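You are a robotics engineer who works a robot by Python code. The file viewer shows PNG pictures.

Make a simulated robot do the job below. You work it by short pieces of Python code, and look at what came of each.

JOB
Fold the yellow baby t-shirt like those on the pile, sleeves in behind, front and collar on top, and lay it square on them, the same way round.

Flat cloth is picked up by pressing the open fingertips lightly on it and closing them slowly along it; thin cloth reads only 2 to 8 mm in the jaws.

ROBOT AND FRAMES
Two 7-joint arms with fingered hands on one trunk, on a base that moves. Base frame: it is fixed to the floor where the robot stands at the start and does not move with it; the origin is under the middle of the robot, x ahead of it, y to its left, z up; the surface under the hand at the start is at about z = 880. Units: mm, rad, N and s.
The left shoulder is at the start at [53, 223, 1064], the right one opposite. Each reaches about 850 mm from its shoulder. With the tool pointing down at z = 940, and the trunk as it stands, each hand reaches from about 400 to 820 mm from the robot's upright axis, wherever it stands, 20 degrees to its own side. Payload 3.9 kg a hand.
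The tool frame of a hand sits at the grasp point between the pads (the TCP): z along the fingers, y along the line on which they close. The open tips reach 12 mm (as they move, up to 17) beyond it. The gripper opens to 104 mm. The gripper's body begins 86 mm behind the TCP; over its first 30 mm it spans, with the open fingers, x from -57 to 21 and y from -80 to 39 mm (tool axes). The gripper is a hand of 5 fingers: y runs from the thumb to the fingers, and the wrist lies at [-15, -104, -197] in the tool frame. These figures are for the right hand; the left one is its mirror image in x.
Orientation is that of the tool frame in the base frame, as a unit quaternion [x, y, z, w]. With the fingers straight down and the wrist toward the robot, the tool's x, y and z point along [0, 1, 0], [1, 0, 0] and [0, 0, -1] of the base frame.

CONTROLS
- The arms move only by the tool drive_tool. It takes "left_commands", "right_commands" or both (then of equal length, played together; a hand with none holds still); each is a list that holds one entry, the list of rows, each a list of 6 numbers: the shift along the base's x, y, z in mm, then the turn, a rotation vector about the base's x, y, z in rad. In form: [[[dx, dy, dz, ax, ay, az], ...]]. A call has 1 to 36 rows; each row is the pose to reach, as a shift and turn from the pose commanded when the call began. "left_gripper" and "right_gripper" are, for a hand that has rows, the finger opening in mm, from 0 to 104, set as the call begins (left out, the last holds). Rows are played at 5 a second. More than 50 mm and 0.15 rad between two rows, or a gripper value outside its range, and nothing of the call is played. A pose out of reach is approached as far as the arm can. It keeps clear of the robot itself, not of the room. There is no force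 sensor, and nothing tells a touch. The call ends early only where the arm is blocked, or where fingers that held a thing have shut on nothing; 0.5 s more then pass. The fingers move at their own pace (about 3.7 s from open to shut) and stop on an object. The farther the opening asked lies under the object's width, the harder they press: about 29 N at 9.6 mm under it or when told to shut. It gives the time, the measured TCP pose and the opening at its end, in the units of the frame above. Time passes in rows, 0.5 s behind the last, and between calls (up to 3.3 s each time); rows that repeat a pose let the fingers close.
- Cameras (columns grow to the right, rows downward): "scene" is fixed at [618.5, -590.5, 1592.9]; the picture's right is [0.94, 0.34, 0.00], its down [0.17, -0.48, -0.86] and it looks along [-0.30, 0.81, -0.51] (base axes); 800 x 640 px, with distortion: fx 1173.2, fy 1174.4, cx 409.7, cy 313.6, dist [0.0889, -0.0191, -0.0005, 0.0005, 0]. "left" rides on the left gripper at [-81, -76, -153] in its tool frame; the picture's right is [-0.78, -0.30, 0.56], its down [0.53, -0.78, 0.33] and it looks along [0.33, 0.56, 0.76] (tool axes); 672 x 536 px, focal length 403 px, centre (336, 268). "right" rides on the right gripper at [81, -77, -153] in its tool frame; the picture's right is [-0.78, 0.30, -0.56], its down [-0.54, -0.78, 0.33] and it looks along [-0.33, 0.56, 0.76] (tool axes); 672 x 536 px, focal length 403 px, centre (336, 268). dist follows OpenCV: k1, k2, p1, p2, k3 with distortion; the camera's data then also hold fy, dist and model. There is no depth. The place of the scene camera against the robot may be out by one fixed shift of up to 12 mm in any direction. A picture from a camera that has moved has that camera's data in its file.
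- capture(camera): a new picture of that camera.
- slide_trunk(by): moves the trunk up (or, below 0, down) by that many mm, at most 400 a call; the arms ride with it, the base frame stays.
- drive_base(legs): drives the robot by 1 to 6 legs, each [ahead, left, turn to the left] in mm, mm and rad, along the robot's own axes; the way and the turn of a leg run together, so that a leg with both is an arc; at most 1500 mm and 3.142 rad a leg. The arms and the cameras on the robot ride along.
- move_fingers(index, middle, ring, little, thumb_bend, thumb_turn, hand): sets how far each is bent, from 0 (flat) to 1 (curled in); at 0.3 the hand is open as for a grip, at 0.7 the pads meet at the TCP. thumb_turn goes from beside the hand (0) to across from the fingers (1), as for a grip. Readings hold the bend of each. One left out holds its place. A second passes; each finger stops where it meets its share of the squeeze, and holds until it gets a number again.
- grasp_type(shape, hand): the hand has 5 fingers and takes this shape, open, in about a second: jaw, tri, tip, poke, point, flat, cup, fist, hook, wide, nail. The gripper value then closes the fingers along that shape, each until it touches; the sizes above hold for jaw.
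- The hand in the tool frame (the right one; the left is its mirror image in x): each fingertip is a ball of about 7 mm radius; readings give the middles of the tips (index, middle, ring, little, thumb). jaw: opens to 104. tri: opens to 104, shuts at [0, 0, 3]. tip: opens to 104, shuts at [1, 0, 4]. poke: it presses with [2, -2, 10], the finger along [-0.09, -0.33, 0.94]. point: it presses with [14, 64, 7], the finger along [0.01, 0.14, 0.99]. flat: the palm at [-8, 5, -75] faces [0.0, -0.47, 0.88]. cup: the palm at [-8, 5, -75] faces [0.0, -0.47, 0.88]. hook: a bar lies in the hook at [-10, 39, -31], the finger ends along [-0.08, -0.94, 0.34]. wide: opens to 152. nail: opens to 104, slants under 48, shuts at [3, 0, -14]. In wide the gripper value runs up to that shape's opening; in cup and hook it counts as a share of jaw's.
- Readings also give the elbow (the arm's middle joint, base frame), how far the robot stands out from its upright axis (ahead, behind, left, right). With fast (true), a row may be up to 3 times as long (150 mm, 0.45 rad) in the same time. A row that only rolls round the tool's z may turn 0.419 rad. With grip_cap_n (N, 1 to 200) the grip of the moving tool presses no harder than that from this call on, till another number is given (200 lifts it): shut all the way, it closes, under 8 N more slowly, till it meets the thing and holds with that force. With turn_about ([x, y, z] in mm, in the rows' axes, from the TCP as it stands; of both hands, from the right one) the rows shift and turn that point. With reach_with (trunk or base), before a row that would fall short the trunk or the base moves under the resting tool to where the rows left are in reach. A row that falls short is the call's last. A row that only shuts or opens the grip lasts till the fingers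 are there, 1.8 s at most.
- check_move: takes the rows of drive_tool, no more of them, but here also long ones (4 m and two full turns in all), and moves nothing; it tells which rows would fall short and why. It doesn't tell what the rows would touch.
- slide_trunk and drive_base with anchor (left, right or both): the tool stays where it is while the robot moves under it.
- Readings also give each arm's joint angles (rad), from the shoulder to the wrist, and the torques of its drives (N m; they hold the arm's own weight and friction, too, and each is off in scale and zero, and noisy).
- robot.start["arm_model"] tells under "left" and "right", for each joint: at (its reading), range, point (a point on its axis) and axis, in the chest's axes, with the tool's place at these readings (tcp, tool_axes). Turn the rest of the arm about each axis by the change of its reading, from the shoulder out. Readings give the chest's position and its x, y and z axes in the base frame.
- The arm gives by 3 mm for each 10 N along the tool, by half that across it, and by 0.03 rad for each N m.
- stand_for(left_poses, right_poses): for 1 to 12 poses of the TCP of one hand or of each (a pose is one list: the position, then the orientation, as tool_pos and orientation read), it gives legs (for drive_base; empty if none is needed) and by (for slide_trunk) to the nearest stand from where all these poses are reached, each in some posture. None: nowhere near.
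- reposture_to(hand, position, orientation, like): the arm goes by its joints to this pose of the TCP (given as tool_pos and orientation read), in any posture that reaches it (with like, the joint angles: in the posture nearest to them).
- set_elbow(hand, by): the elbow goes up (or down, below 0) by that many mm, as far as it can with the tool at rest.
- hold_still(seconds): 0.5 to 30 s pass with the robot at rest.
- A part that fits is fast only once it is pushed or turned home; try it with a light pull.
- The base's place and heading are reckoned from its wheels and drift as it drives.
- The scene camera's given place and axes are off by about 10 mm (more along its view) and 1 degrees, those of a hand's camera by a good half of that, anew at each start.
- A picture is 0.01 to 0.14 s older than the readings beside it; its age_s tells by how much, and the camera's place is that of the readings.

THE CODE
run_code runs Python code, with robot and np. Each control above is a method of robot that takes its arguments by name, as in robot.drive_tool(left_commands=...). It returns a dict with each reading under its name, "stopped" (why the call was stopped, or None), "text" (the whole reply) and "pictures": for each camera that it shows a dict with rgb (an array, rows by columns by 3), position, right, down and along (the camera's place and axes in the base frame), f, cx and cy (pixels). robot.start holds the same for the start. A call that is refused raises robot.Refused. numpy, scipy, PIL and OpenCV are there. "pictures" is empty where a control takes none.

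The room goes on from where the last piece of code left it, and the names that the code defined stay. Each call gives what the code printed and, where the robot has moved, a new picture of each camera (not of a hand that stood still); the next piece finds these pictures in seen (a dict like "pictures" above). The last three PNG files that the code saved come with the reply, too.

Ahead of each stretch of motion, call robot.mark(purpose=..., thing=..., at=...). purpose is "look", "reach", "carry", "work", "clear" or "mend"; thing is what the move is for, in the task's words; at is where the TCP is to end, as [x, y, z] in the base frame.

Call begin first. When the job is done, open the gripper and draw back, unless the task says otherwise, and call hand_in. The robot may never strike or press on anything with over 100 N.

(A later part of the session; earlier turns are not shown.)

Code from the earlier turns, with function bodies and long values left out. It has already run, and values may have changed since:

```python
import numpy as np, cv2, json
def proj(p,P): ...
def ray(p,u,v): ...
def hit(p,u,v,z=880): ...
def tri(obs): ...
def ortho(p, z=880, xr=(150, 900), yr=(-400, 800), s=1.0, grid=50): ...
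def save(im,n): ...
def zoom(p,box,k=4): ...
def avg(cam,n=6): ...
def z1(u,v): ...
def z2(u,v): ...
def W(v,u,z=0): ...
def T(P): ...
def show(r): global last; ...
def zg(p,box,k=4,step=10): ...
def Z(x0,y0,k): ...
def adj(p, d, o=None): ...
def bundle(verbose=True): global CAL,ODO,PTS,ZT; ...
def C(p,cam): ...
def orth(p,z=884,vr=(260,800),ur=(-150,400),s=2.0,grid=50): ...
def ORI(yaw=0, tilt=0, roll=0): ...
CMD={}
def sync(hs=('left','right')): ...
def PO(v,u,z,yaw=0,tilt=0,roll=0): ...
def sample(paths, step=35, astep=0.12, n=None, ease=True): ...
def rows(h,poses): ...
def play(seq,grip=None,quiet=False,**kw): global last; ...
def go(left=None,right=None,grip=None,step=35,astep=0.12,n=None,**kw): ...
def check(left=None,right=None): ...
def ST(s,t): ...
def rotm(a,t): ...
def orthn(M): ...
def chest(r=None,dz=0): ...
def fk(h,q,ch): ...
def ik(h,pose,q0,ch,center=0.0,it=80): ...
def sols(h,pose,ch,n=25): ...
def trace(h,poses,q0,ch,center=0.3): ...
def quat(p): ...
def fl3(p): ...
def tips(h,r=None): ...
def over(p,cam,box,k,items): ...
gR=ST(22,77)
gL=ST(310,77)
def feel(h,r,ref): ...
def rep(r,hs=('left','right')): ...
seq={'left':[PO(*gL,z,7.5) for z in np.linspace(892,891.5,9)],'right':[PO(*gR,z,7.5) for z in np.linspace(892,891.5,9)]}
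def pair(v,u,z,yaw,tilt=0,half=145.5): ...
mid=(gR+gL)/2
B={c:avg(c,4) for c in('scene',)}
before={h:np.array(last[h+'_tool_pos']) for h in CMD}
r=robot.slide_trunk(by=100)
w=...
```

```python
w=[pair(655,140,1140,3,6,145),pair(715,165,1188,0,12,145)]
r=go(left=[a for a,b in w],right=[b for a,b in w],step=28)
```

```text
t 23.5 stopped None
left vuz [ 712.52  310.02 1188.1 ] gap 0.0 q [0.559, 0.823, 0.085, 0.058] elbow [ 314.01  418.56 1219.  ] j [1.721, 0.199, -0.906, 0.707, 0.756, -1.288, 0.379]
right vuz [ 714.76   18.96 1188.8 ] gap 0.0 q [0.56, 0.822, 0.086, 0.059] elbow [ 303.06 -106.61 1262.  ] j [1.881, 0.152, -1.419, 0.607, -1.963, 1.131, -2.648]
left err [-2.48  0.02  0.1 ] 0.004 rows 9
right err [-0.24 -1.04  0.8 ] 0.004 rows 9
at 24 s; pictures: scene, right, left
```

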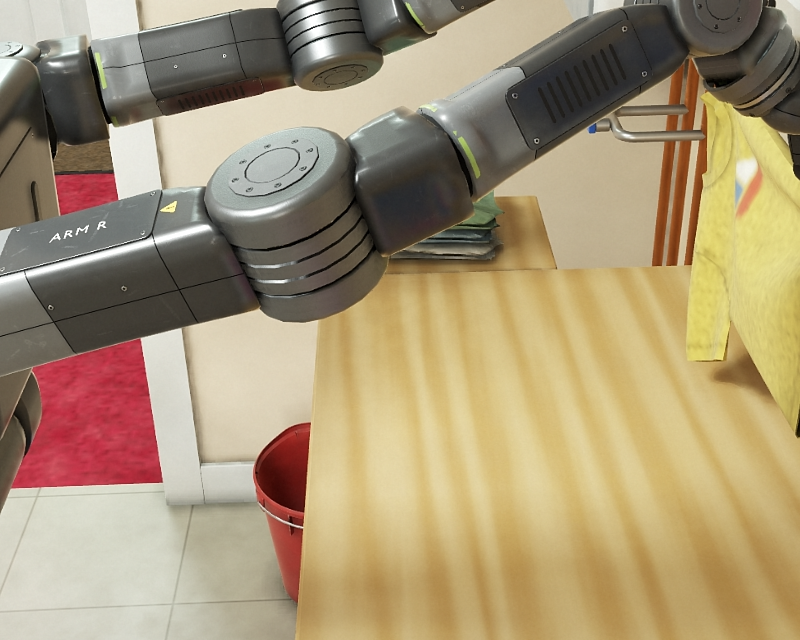

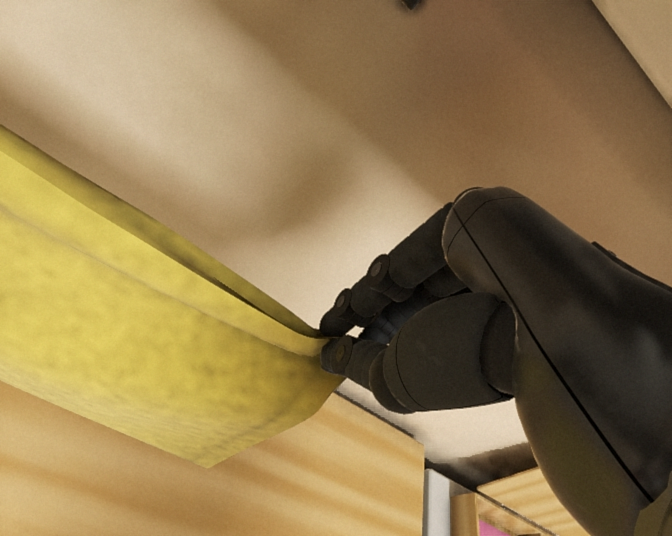

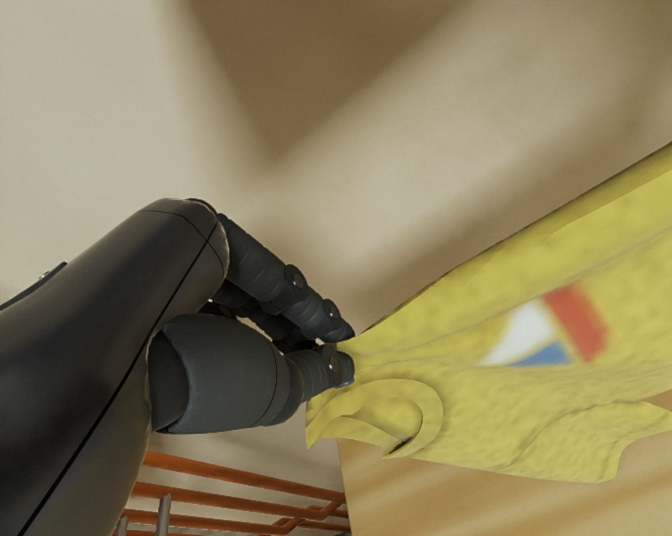

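```python
B={c:avg(c,4) for c in('scene','left','right')}
save(zoom(B['scene'],(640,70,800,450),3),'z1');save(zoom(B['left'],(290,300,672,536),3),'z2')
sB,lB=C(B['scene'],'scene'),C(B['left'],'left')
for a,b in(((688,360),(615,481)),((724,360),(615,481)),((724,360),(668,404)),((706,165),(384,458))):
    X,e=tri([(sB,*a),(lB,*b)]);print(T(X),e)
X,e=tri([(sB,797,436),(C(B['right'],'right'),208,467)]);print(T(X),e)
```

```text
[677.16 248.1  917.05] [array([-1.4,  0.1]), array([-0.8, -2.1])]
[694.5  243.63 918.87] [array([-19.5,   0.3]), array([ -9.8, -27.6])]
[698.51 189.1  954.83] [array([ 3.1, -0.5]), array([2.4, 4.4])]
[ 699.36  345.48 1093.79] [array([-3.1,  0.6]), array([-1.2, -5.5])]
[ 696.07   -2.38 1003.53] [array([-0.5,  0.1]), array([ 0.3, -0.5])]
at 24 s; pictures: z1.png, z2.png
```

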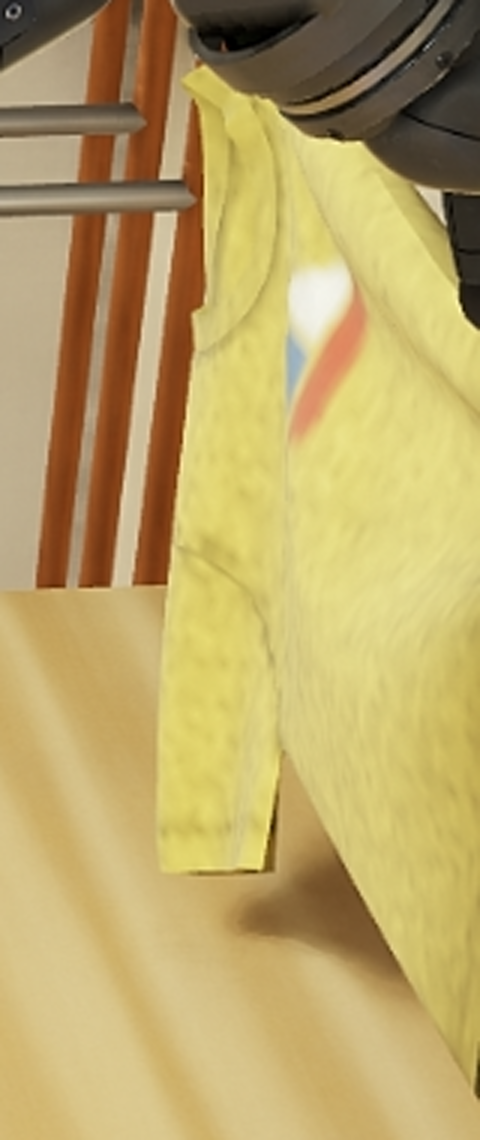

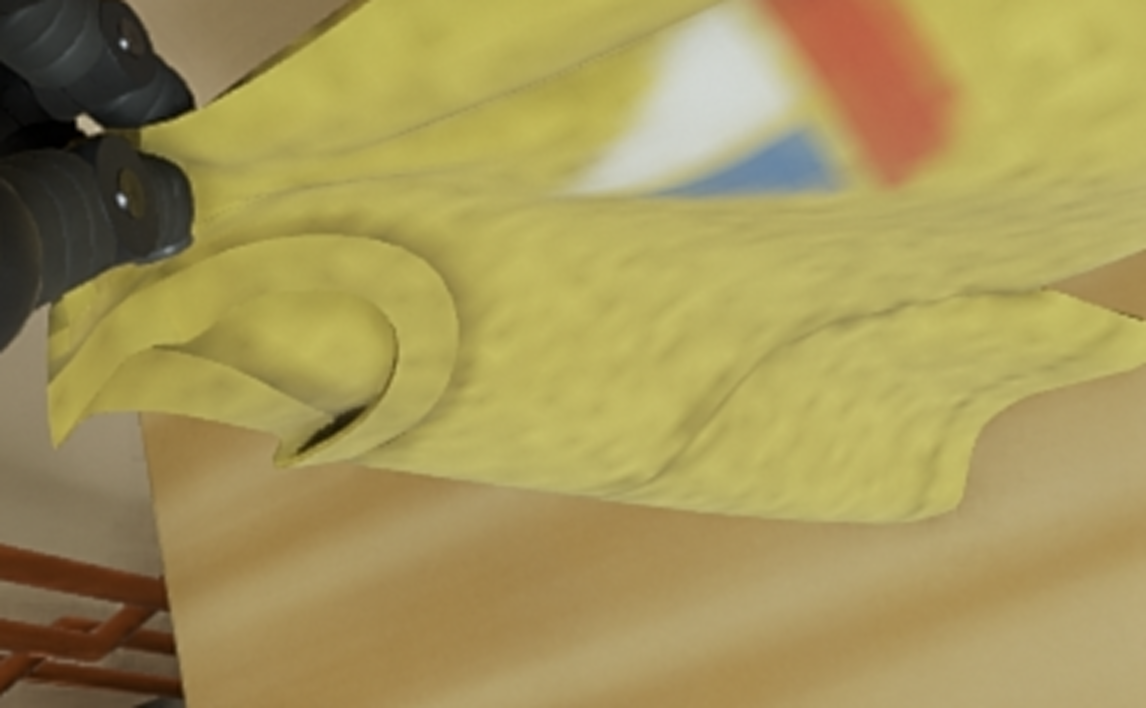

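```python
w=[pair(716,165,1162,0,13,145),pair(668,165,1122,0,13,145),pair(612,165,1072,0,13,145),pair(500,165,980,0,13,145),pair(425,165,922,0,13,145),pair(398,165,906,0,13,145)]
a={'left_commands':[rows('left',[a for a,b in w])],'right_commands':[rows('right',[b for a,b in w])]}
t=robot.check_move(**a)['text'];print(t)
if 'fall short' not in t:
    r=go(left=[a for a,b in w],right=[b for a,b in w],step=22)
    B={c:avg(c,4) for c in('scene','left','right')}
```

```text
every row is in reach
left fingertips at the last pose, as now bent (base frame): [[263.0, 432.0, 903.0], [253.0, 446.0, 902.0], [242.0, 459.0, 905.0], [237.0, 474.0, 919.0], [248.0, 433.0, 901.0]]
right fingertips at the last pose, as now bent (base frame): [[365.0, 174.0, 903.0], [370.0, 154.0, 903.0], [372.0, 140.0, 906.0], [377.0, 125.0, 919.0], [355.0, 163.0, 902.0]]
t 29.7 stopped None
left vuz [396.06 309.92 906.7 ] gap 0.0 q [0.559, 0.822, 0.092, 0.063] elbow [ 159.55  609.18 1017.  ] j [0.82, 0.869, -1.087, 2.36, 0.278, -1.525, 1.244]
right vuz [397.54  19.38 906.8 ] gap 0.0 q [0.559, 0.821, 0.092, 0.063] elbow [ 227.44 -293.93 1118.  ] j [1.412, 0.785, -1.738, 2.318, -2.761, 1.482, -1.482]
left err [-1.94 -0.08  0.7 ] 0.004 rows 21
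right err [-0.46 -0.62  0.8 ] 0.005 rows 21
at 34 s; pictures: scene, right, left
```

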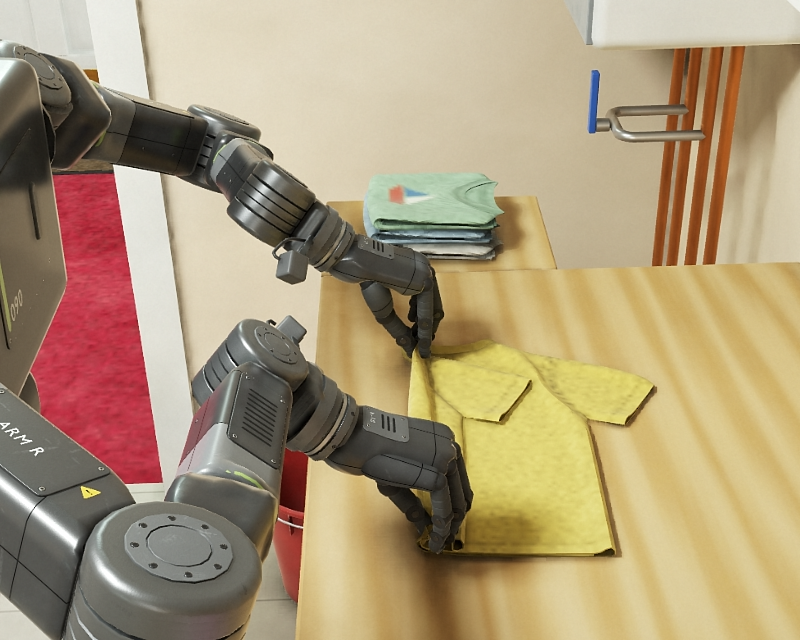

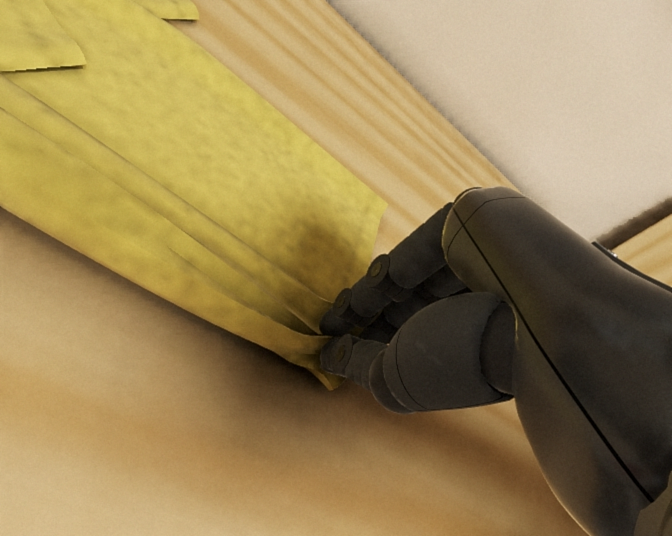

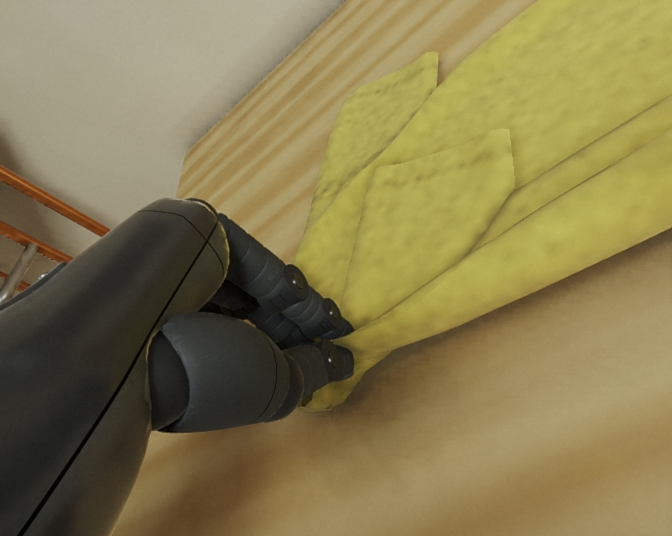

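```python
save(zoom(B['scene'],(380,310,680,580),4),'z1')
save(orth(C(B['scene'],'scene'),885,(340,720),(-40,400),2.6),'z2')
save(orth(C(B['left'],'left'),885,(340,720),(-40,400),2.6),'z3')
```

```text
at 34 s; pictures: z1.png, z2.png, z3.png
```

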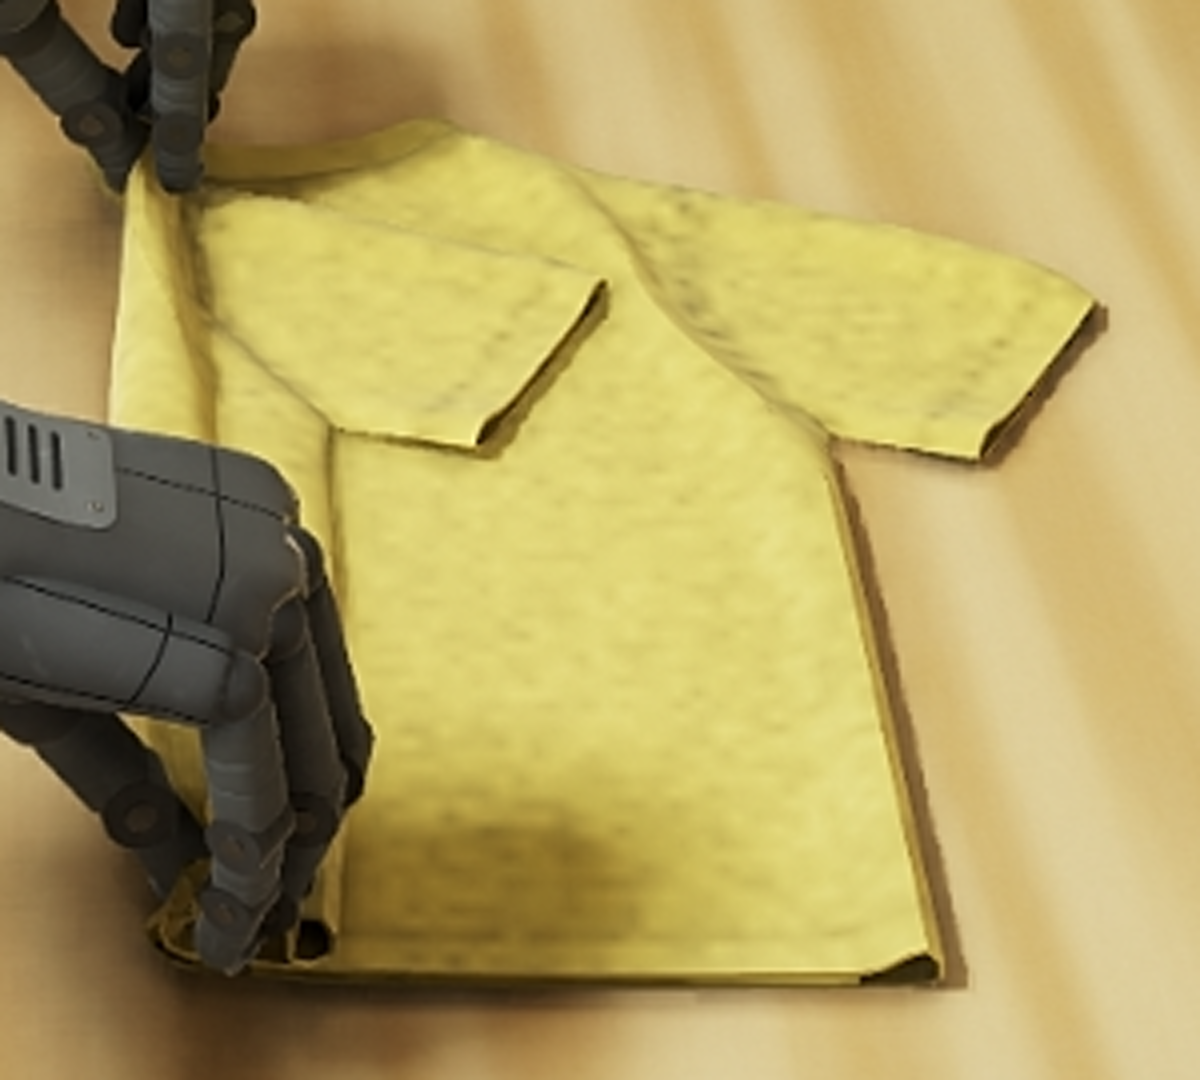

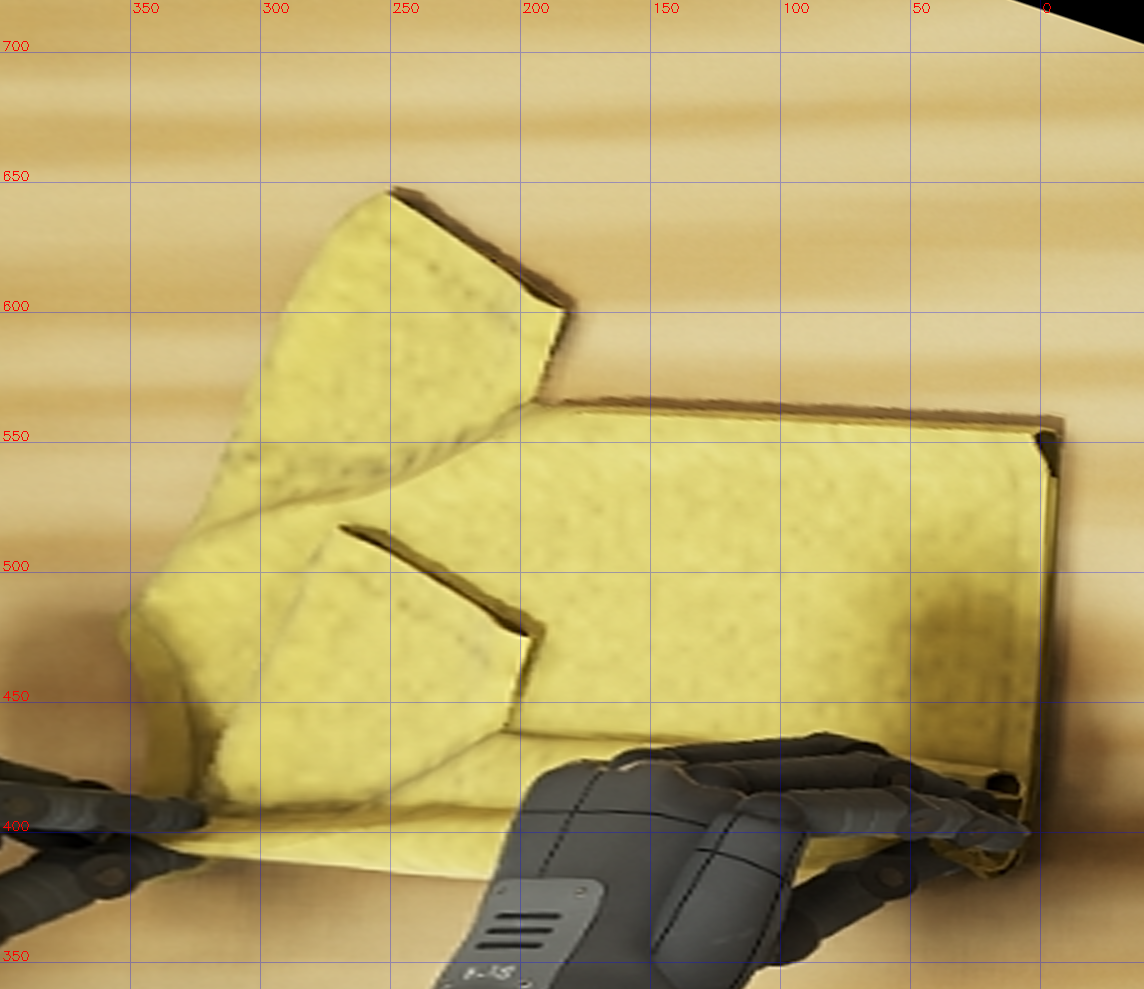

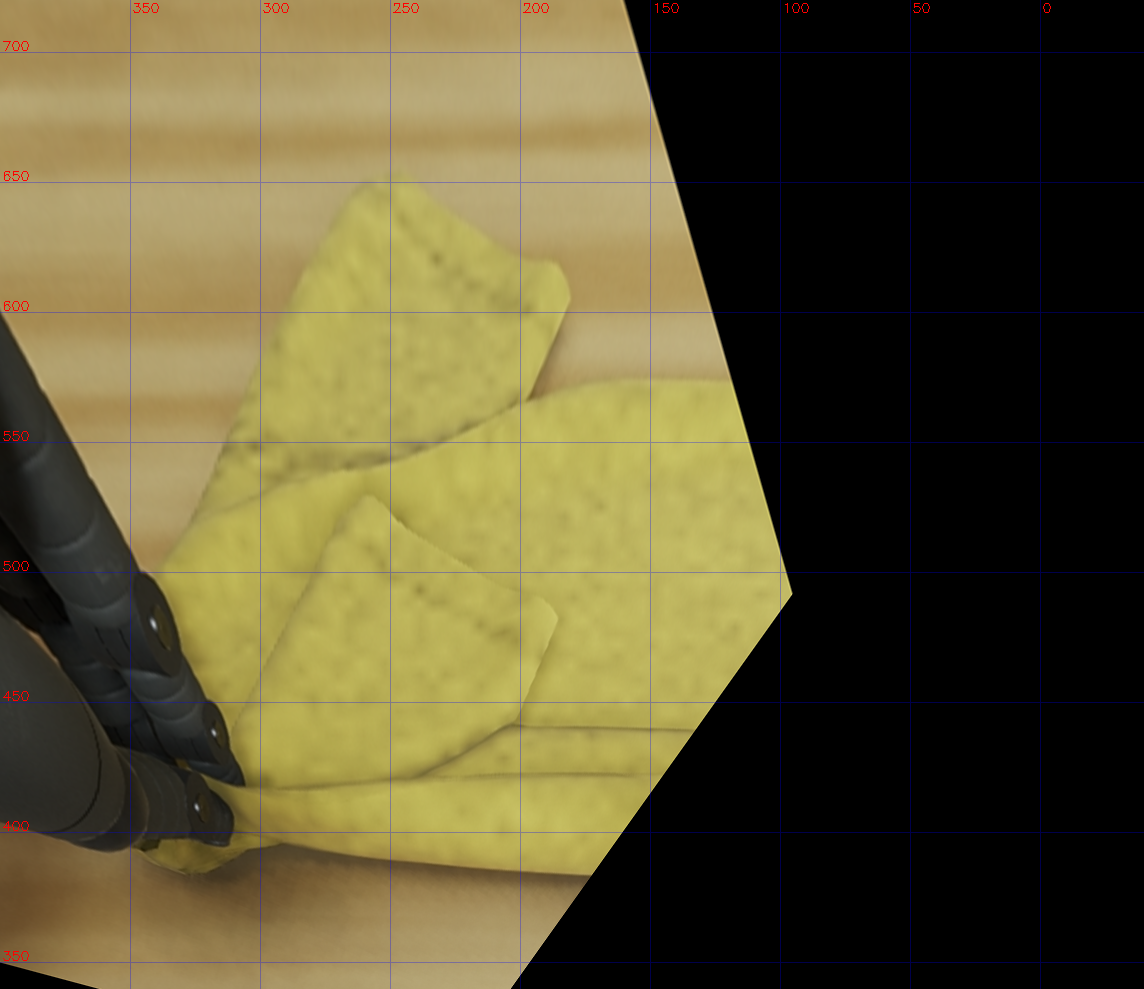

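```python
for v,tl in((372,13),(372,8),(360,8),(355,4)):
    w=[pair(v,165,904,0,tl,145)]
    a={'left_commands':[rows('left',[a for a,b in w])],'right_commands':[rows('right',[b for a,b in w])]}
    print(v,tl,robot.check_move(**a)['text'].split('left fingertips')[0])
```

```text
372 13 every row is in reach

372 8 every row is in reach

360 8 every row is in reach

355 4 every row is in reach
at 34 s; pictures: scene
```

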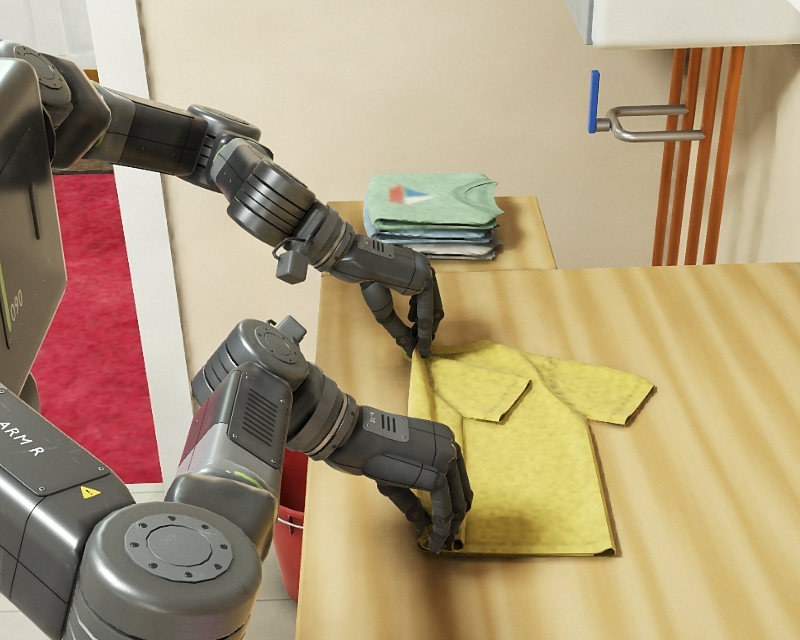

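```python
w=[pair(368,165,902.5,0,10,145)]
r=go(left=[a for a,b in w],right=[b for a,b in w],n=4)
B={c:avg(c,4) for c in('scene','left','right')}
save(zoom(B['scene'],(360,310,680,580),4),'z1')
save(orth(C(B['scene'],'scene'),885,(310,690),(-40,400),2.6),'z2')
```

```text
t 34.8 stopped None
left vuz [366.01 310.15 902.9 ] gap 0.0 q [0.56, 0.824, 0.071, 0.049] elbow [ 154.71  613.26 1019.  ] j [0.81, 0.887, -1.107, 2.429, 0.305, -1.587, 1.279]
right vuz [367.51  19.93 902.9 ] gap 0.0 q [0.561, 0.824, 0.071, 0.047] elbow [ 225.77 -295.41 1116.  ] j [1.396, 0.794, -1.738, 2.388, -2.726, 1.532, -1.459]
left err [-1.99  0.15  0.4 ] 0.003 rows 4
right err [-0.49 -0.07  0.4 ] 0.006 rows 4
at 40 s; pictures: scene, right, left, z1.png, z2.png
```

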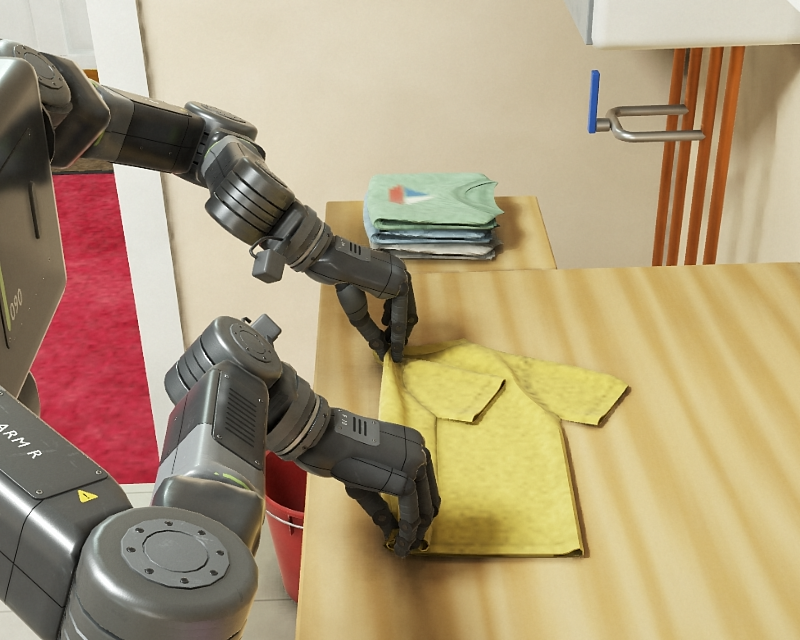

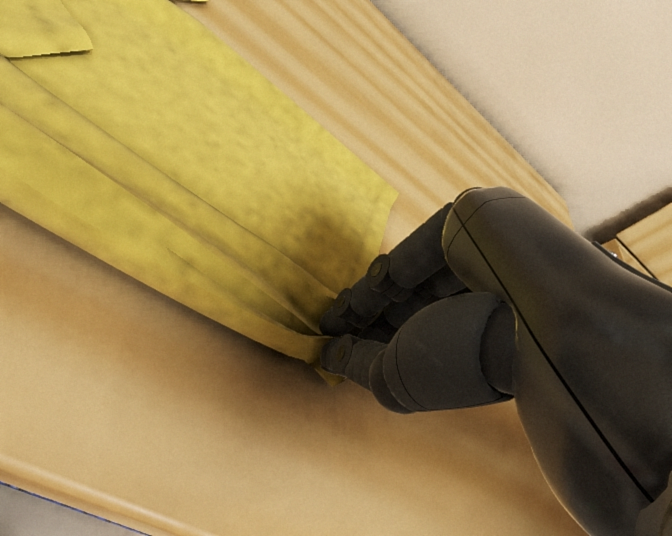

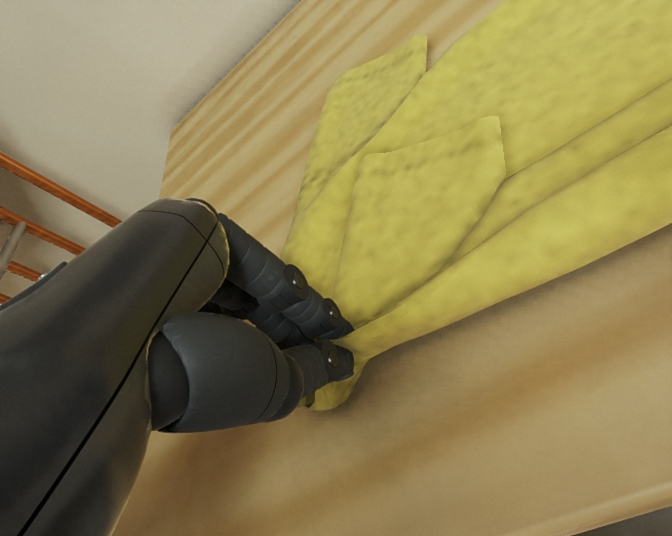

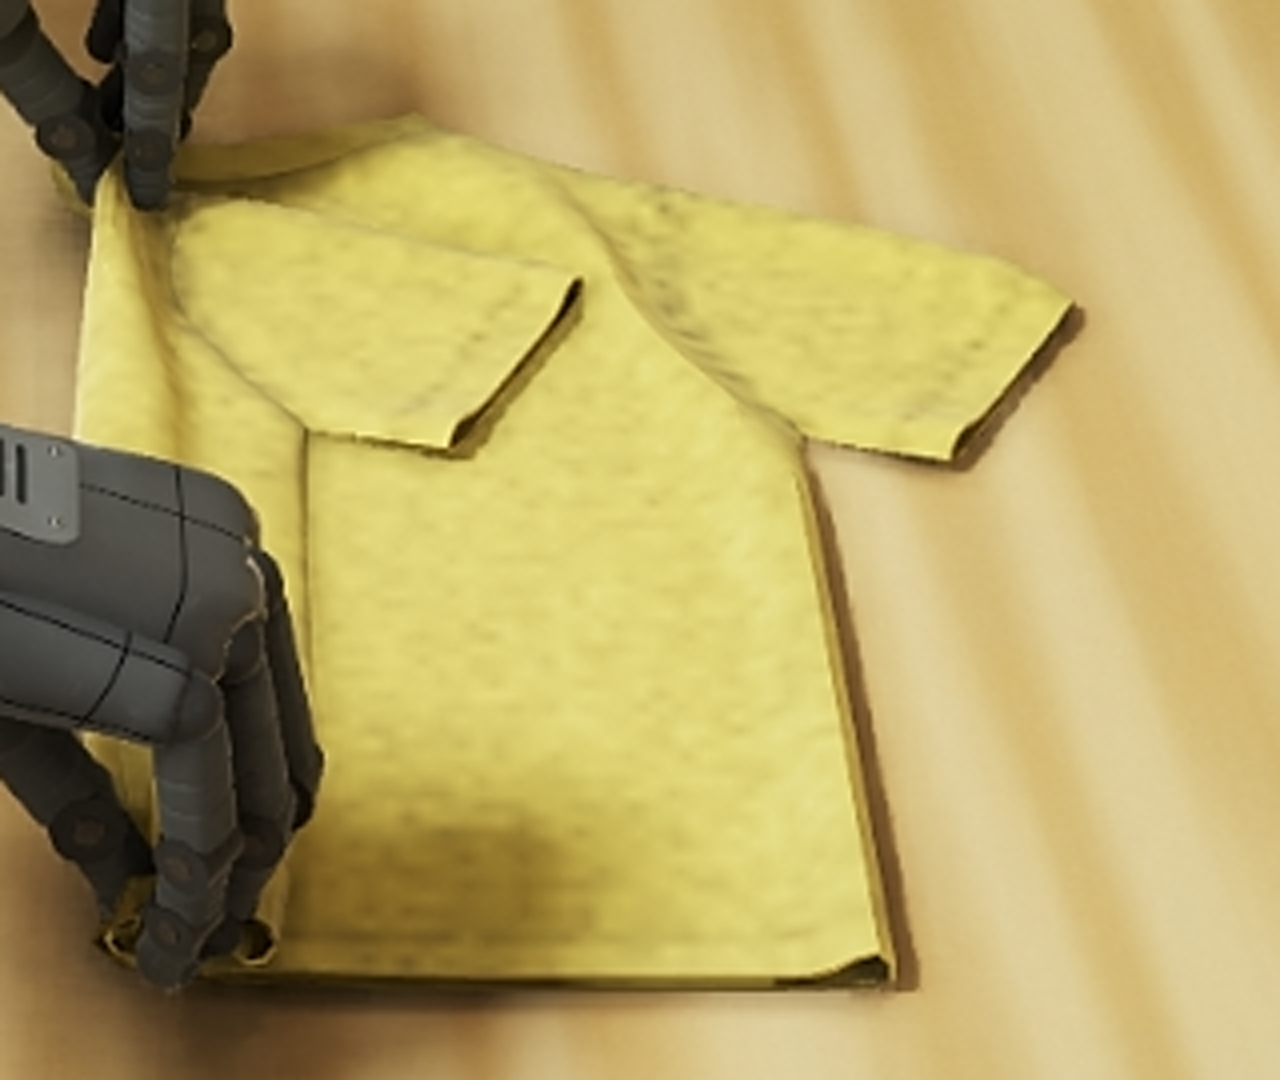

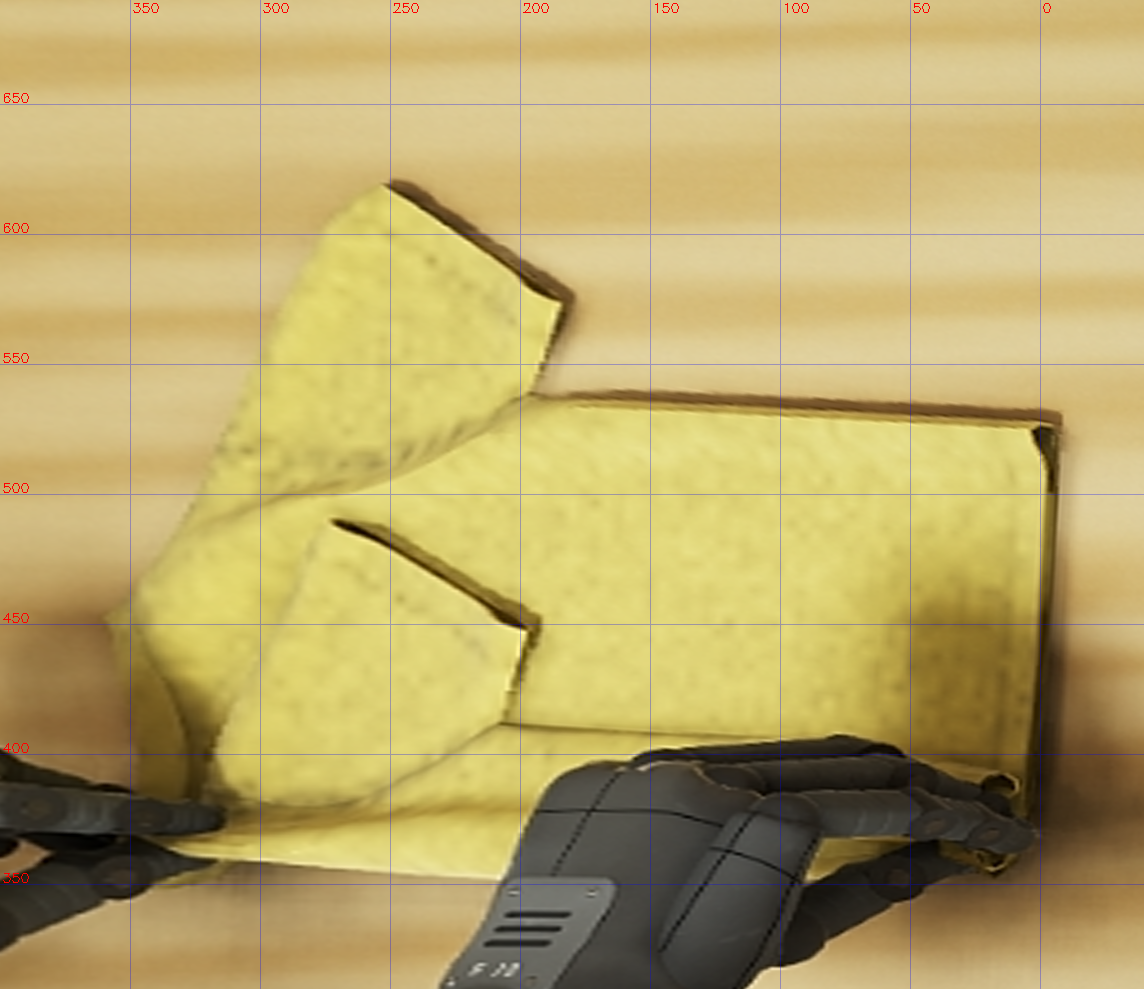

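```python
robot.mark(purpose='clear',thing='yellow baby t-shirt',at=fl3(W(356,20,905)))
w=[pair(355,165,902,0,4,145)]
r=go(left=[a for a,b in w],right=[b for a,b in w],n=4,grip={'left':34,'right':34})
B={c:avg(c,4) for c in('scene','left','right')}
save(zoom(B['scene'],(340,310,660,580),4),'z1')
save(orth(C(B['scene'],'scene'),885,(290,670),(-40,400),2.6),'z2')
```

```text
t 41.8 stopped None
left vuz [352.65 309.55 902.8 ] gap 34.0 q [0.561, 0.827, 0.028, 0.019] elbow [ 161.22  610.67 1021.  ] j [0.836, 0.874, -1.073, 2.428, 0.45, -1.644, 1.262]
right vuz [354.7   19.64 903.4 ] gap 34.6 q [0.563, 0.826, 0.03, 0.019] elbow [ 225.4  -296.34 1122.  ] j [1.419, 0.799, -1.703, 2.386, -2.581, 1.527, -1.485]
left err [-2.35 -0.45  0.8 ] 0.002 rows 4
right err [-0.3  -0.36  1.4 ] 0.005 rows 4
at 42 s; pictures: scene, right, left, z1.png, z2.png
```

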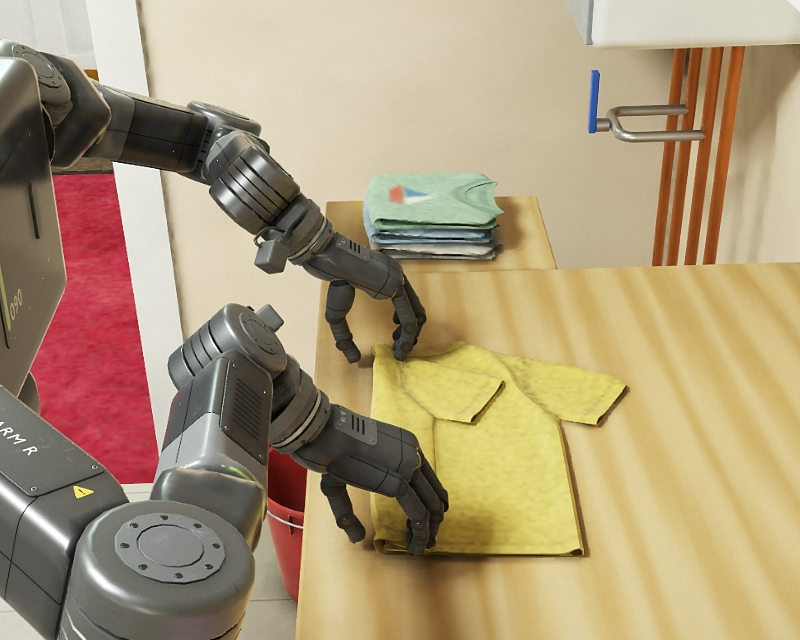

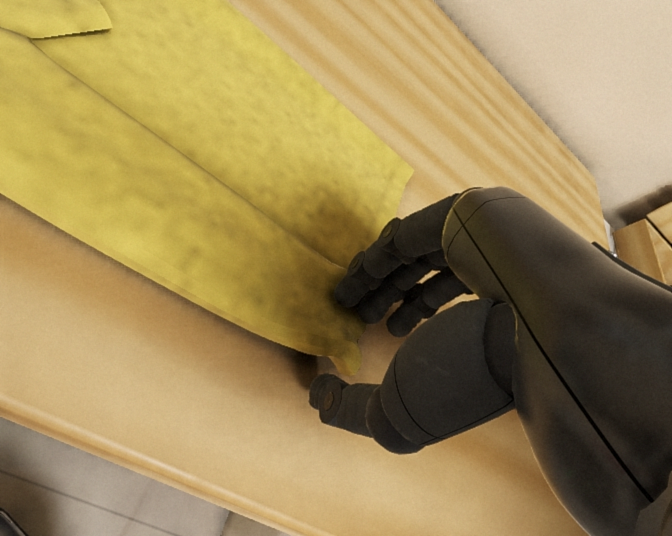

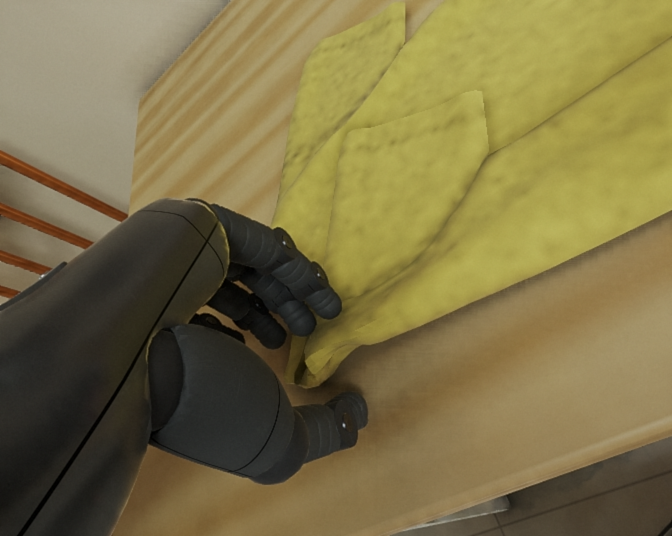

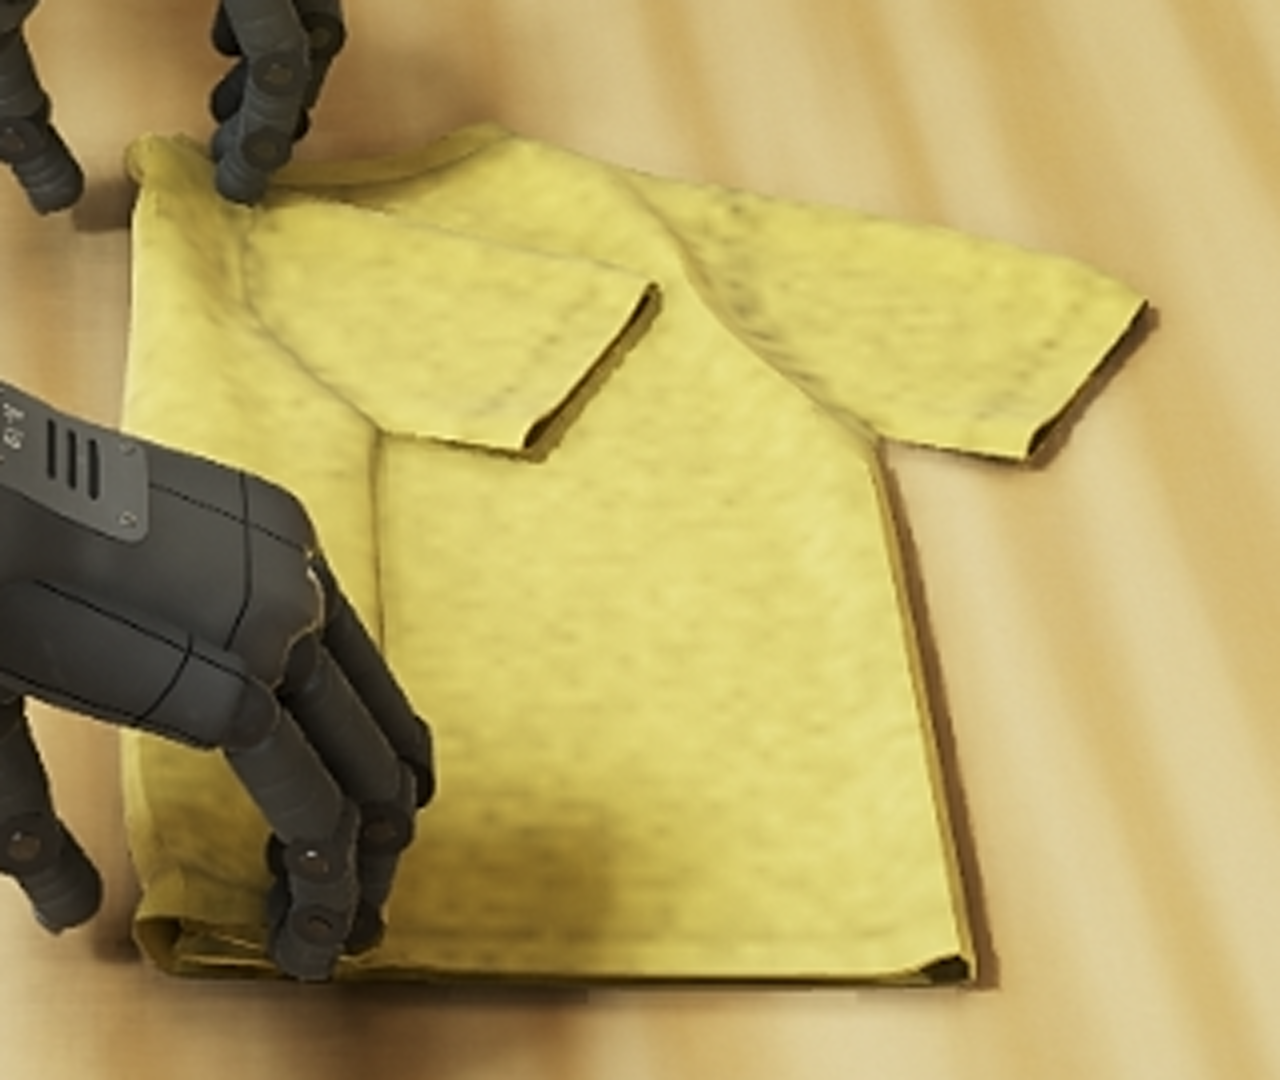

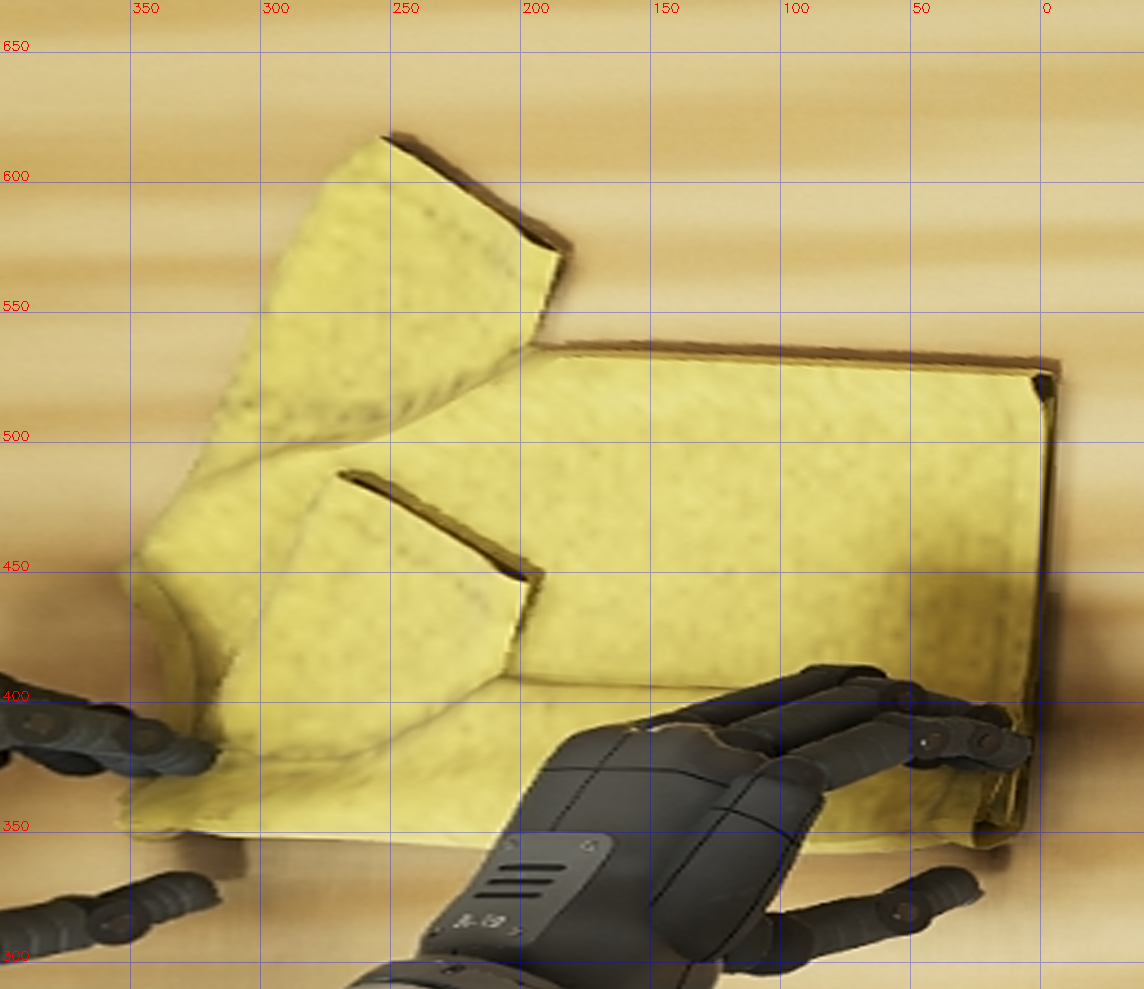

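```python
robot.mark(purpose='mend',thing='yellow baby t-shirt (first fold lies too far in)',at=fl3(W(424,30,895)))
r=go(left=[PO(366,309,921,0,2),PO(400,307,922,0,0),PO(412,307,912,0,-1.5)],right=[PO(368,22,921,0,2),PO(410,28,922,0,0),PO(424,30,912,0,-1)],n=6,grip={'left':50,'right':13})
REF=r
B={c:avg(c,4) for c in('scene','left','right')}
it=[(np.array([P[0],P[1],886]),7,(0,160,0)) for h in('left','right') for P in tips(h)]
save(over(B['scene'],'scene',(340,310,660,580),4,it),'z1')
save(over(B['right'],'right',(160,200,460,480),4,it),'z2')
save(over(B['left'],'left',(220,200,520,480),4,it),'z3')
```

```text
t 43.5 stopped None
left vuz [410.12 307.12 912.1 ] gap 48.9 q [0.562, 0.827, -0.015, -0.007] elbow [ 192.64  589.55 1028.  ] j [0.942, 0.784, -1.004, 2.18, 0.649, -1.618, 1.117]
right vuz [424.39  28.72 912.3 ] gap 13.5 q [0.561, 0.828, -0.007, -0.003] elbow [ 244.5  -278.11 1136.  ] j [1.48, 0.723, -1.632, 2.098, -2.361, 1.396, -1.682]
left err [-1.88  0.12  0.1 ] 0.009 rows 6
right err [ 0.39 -1.28  0.3 ] 0.004 rows 6
at 44 s; pictures: scene, right, left, z1.png, z2.png, z3.png
```

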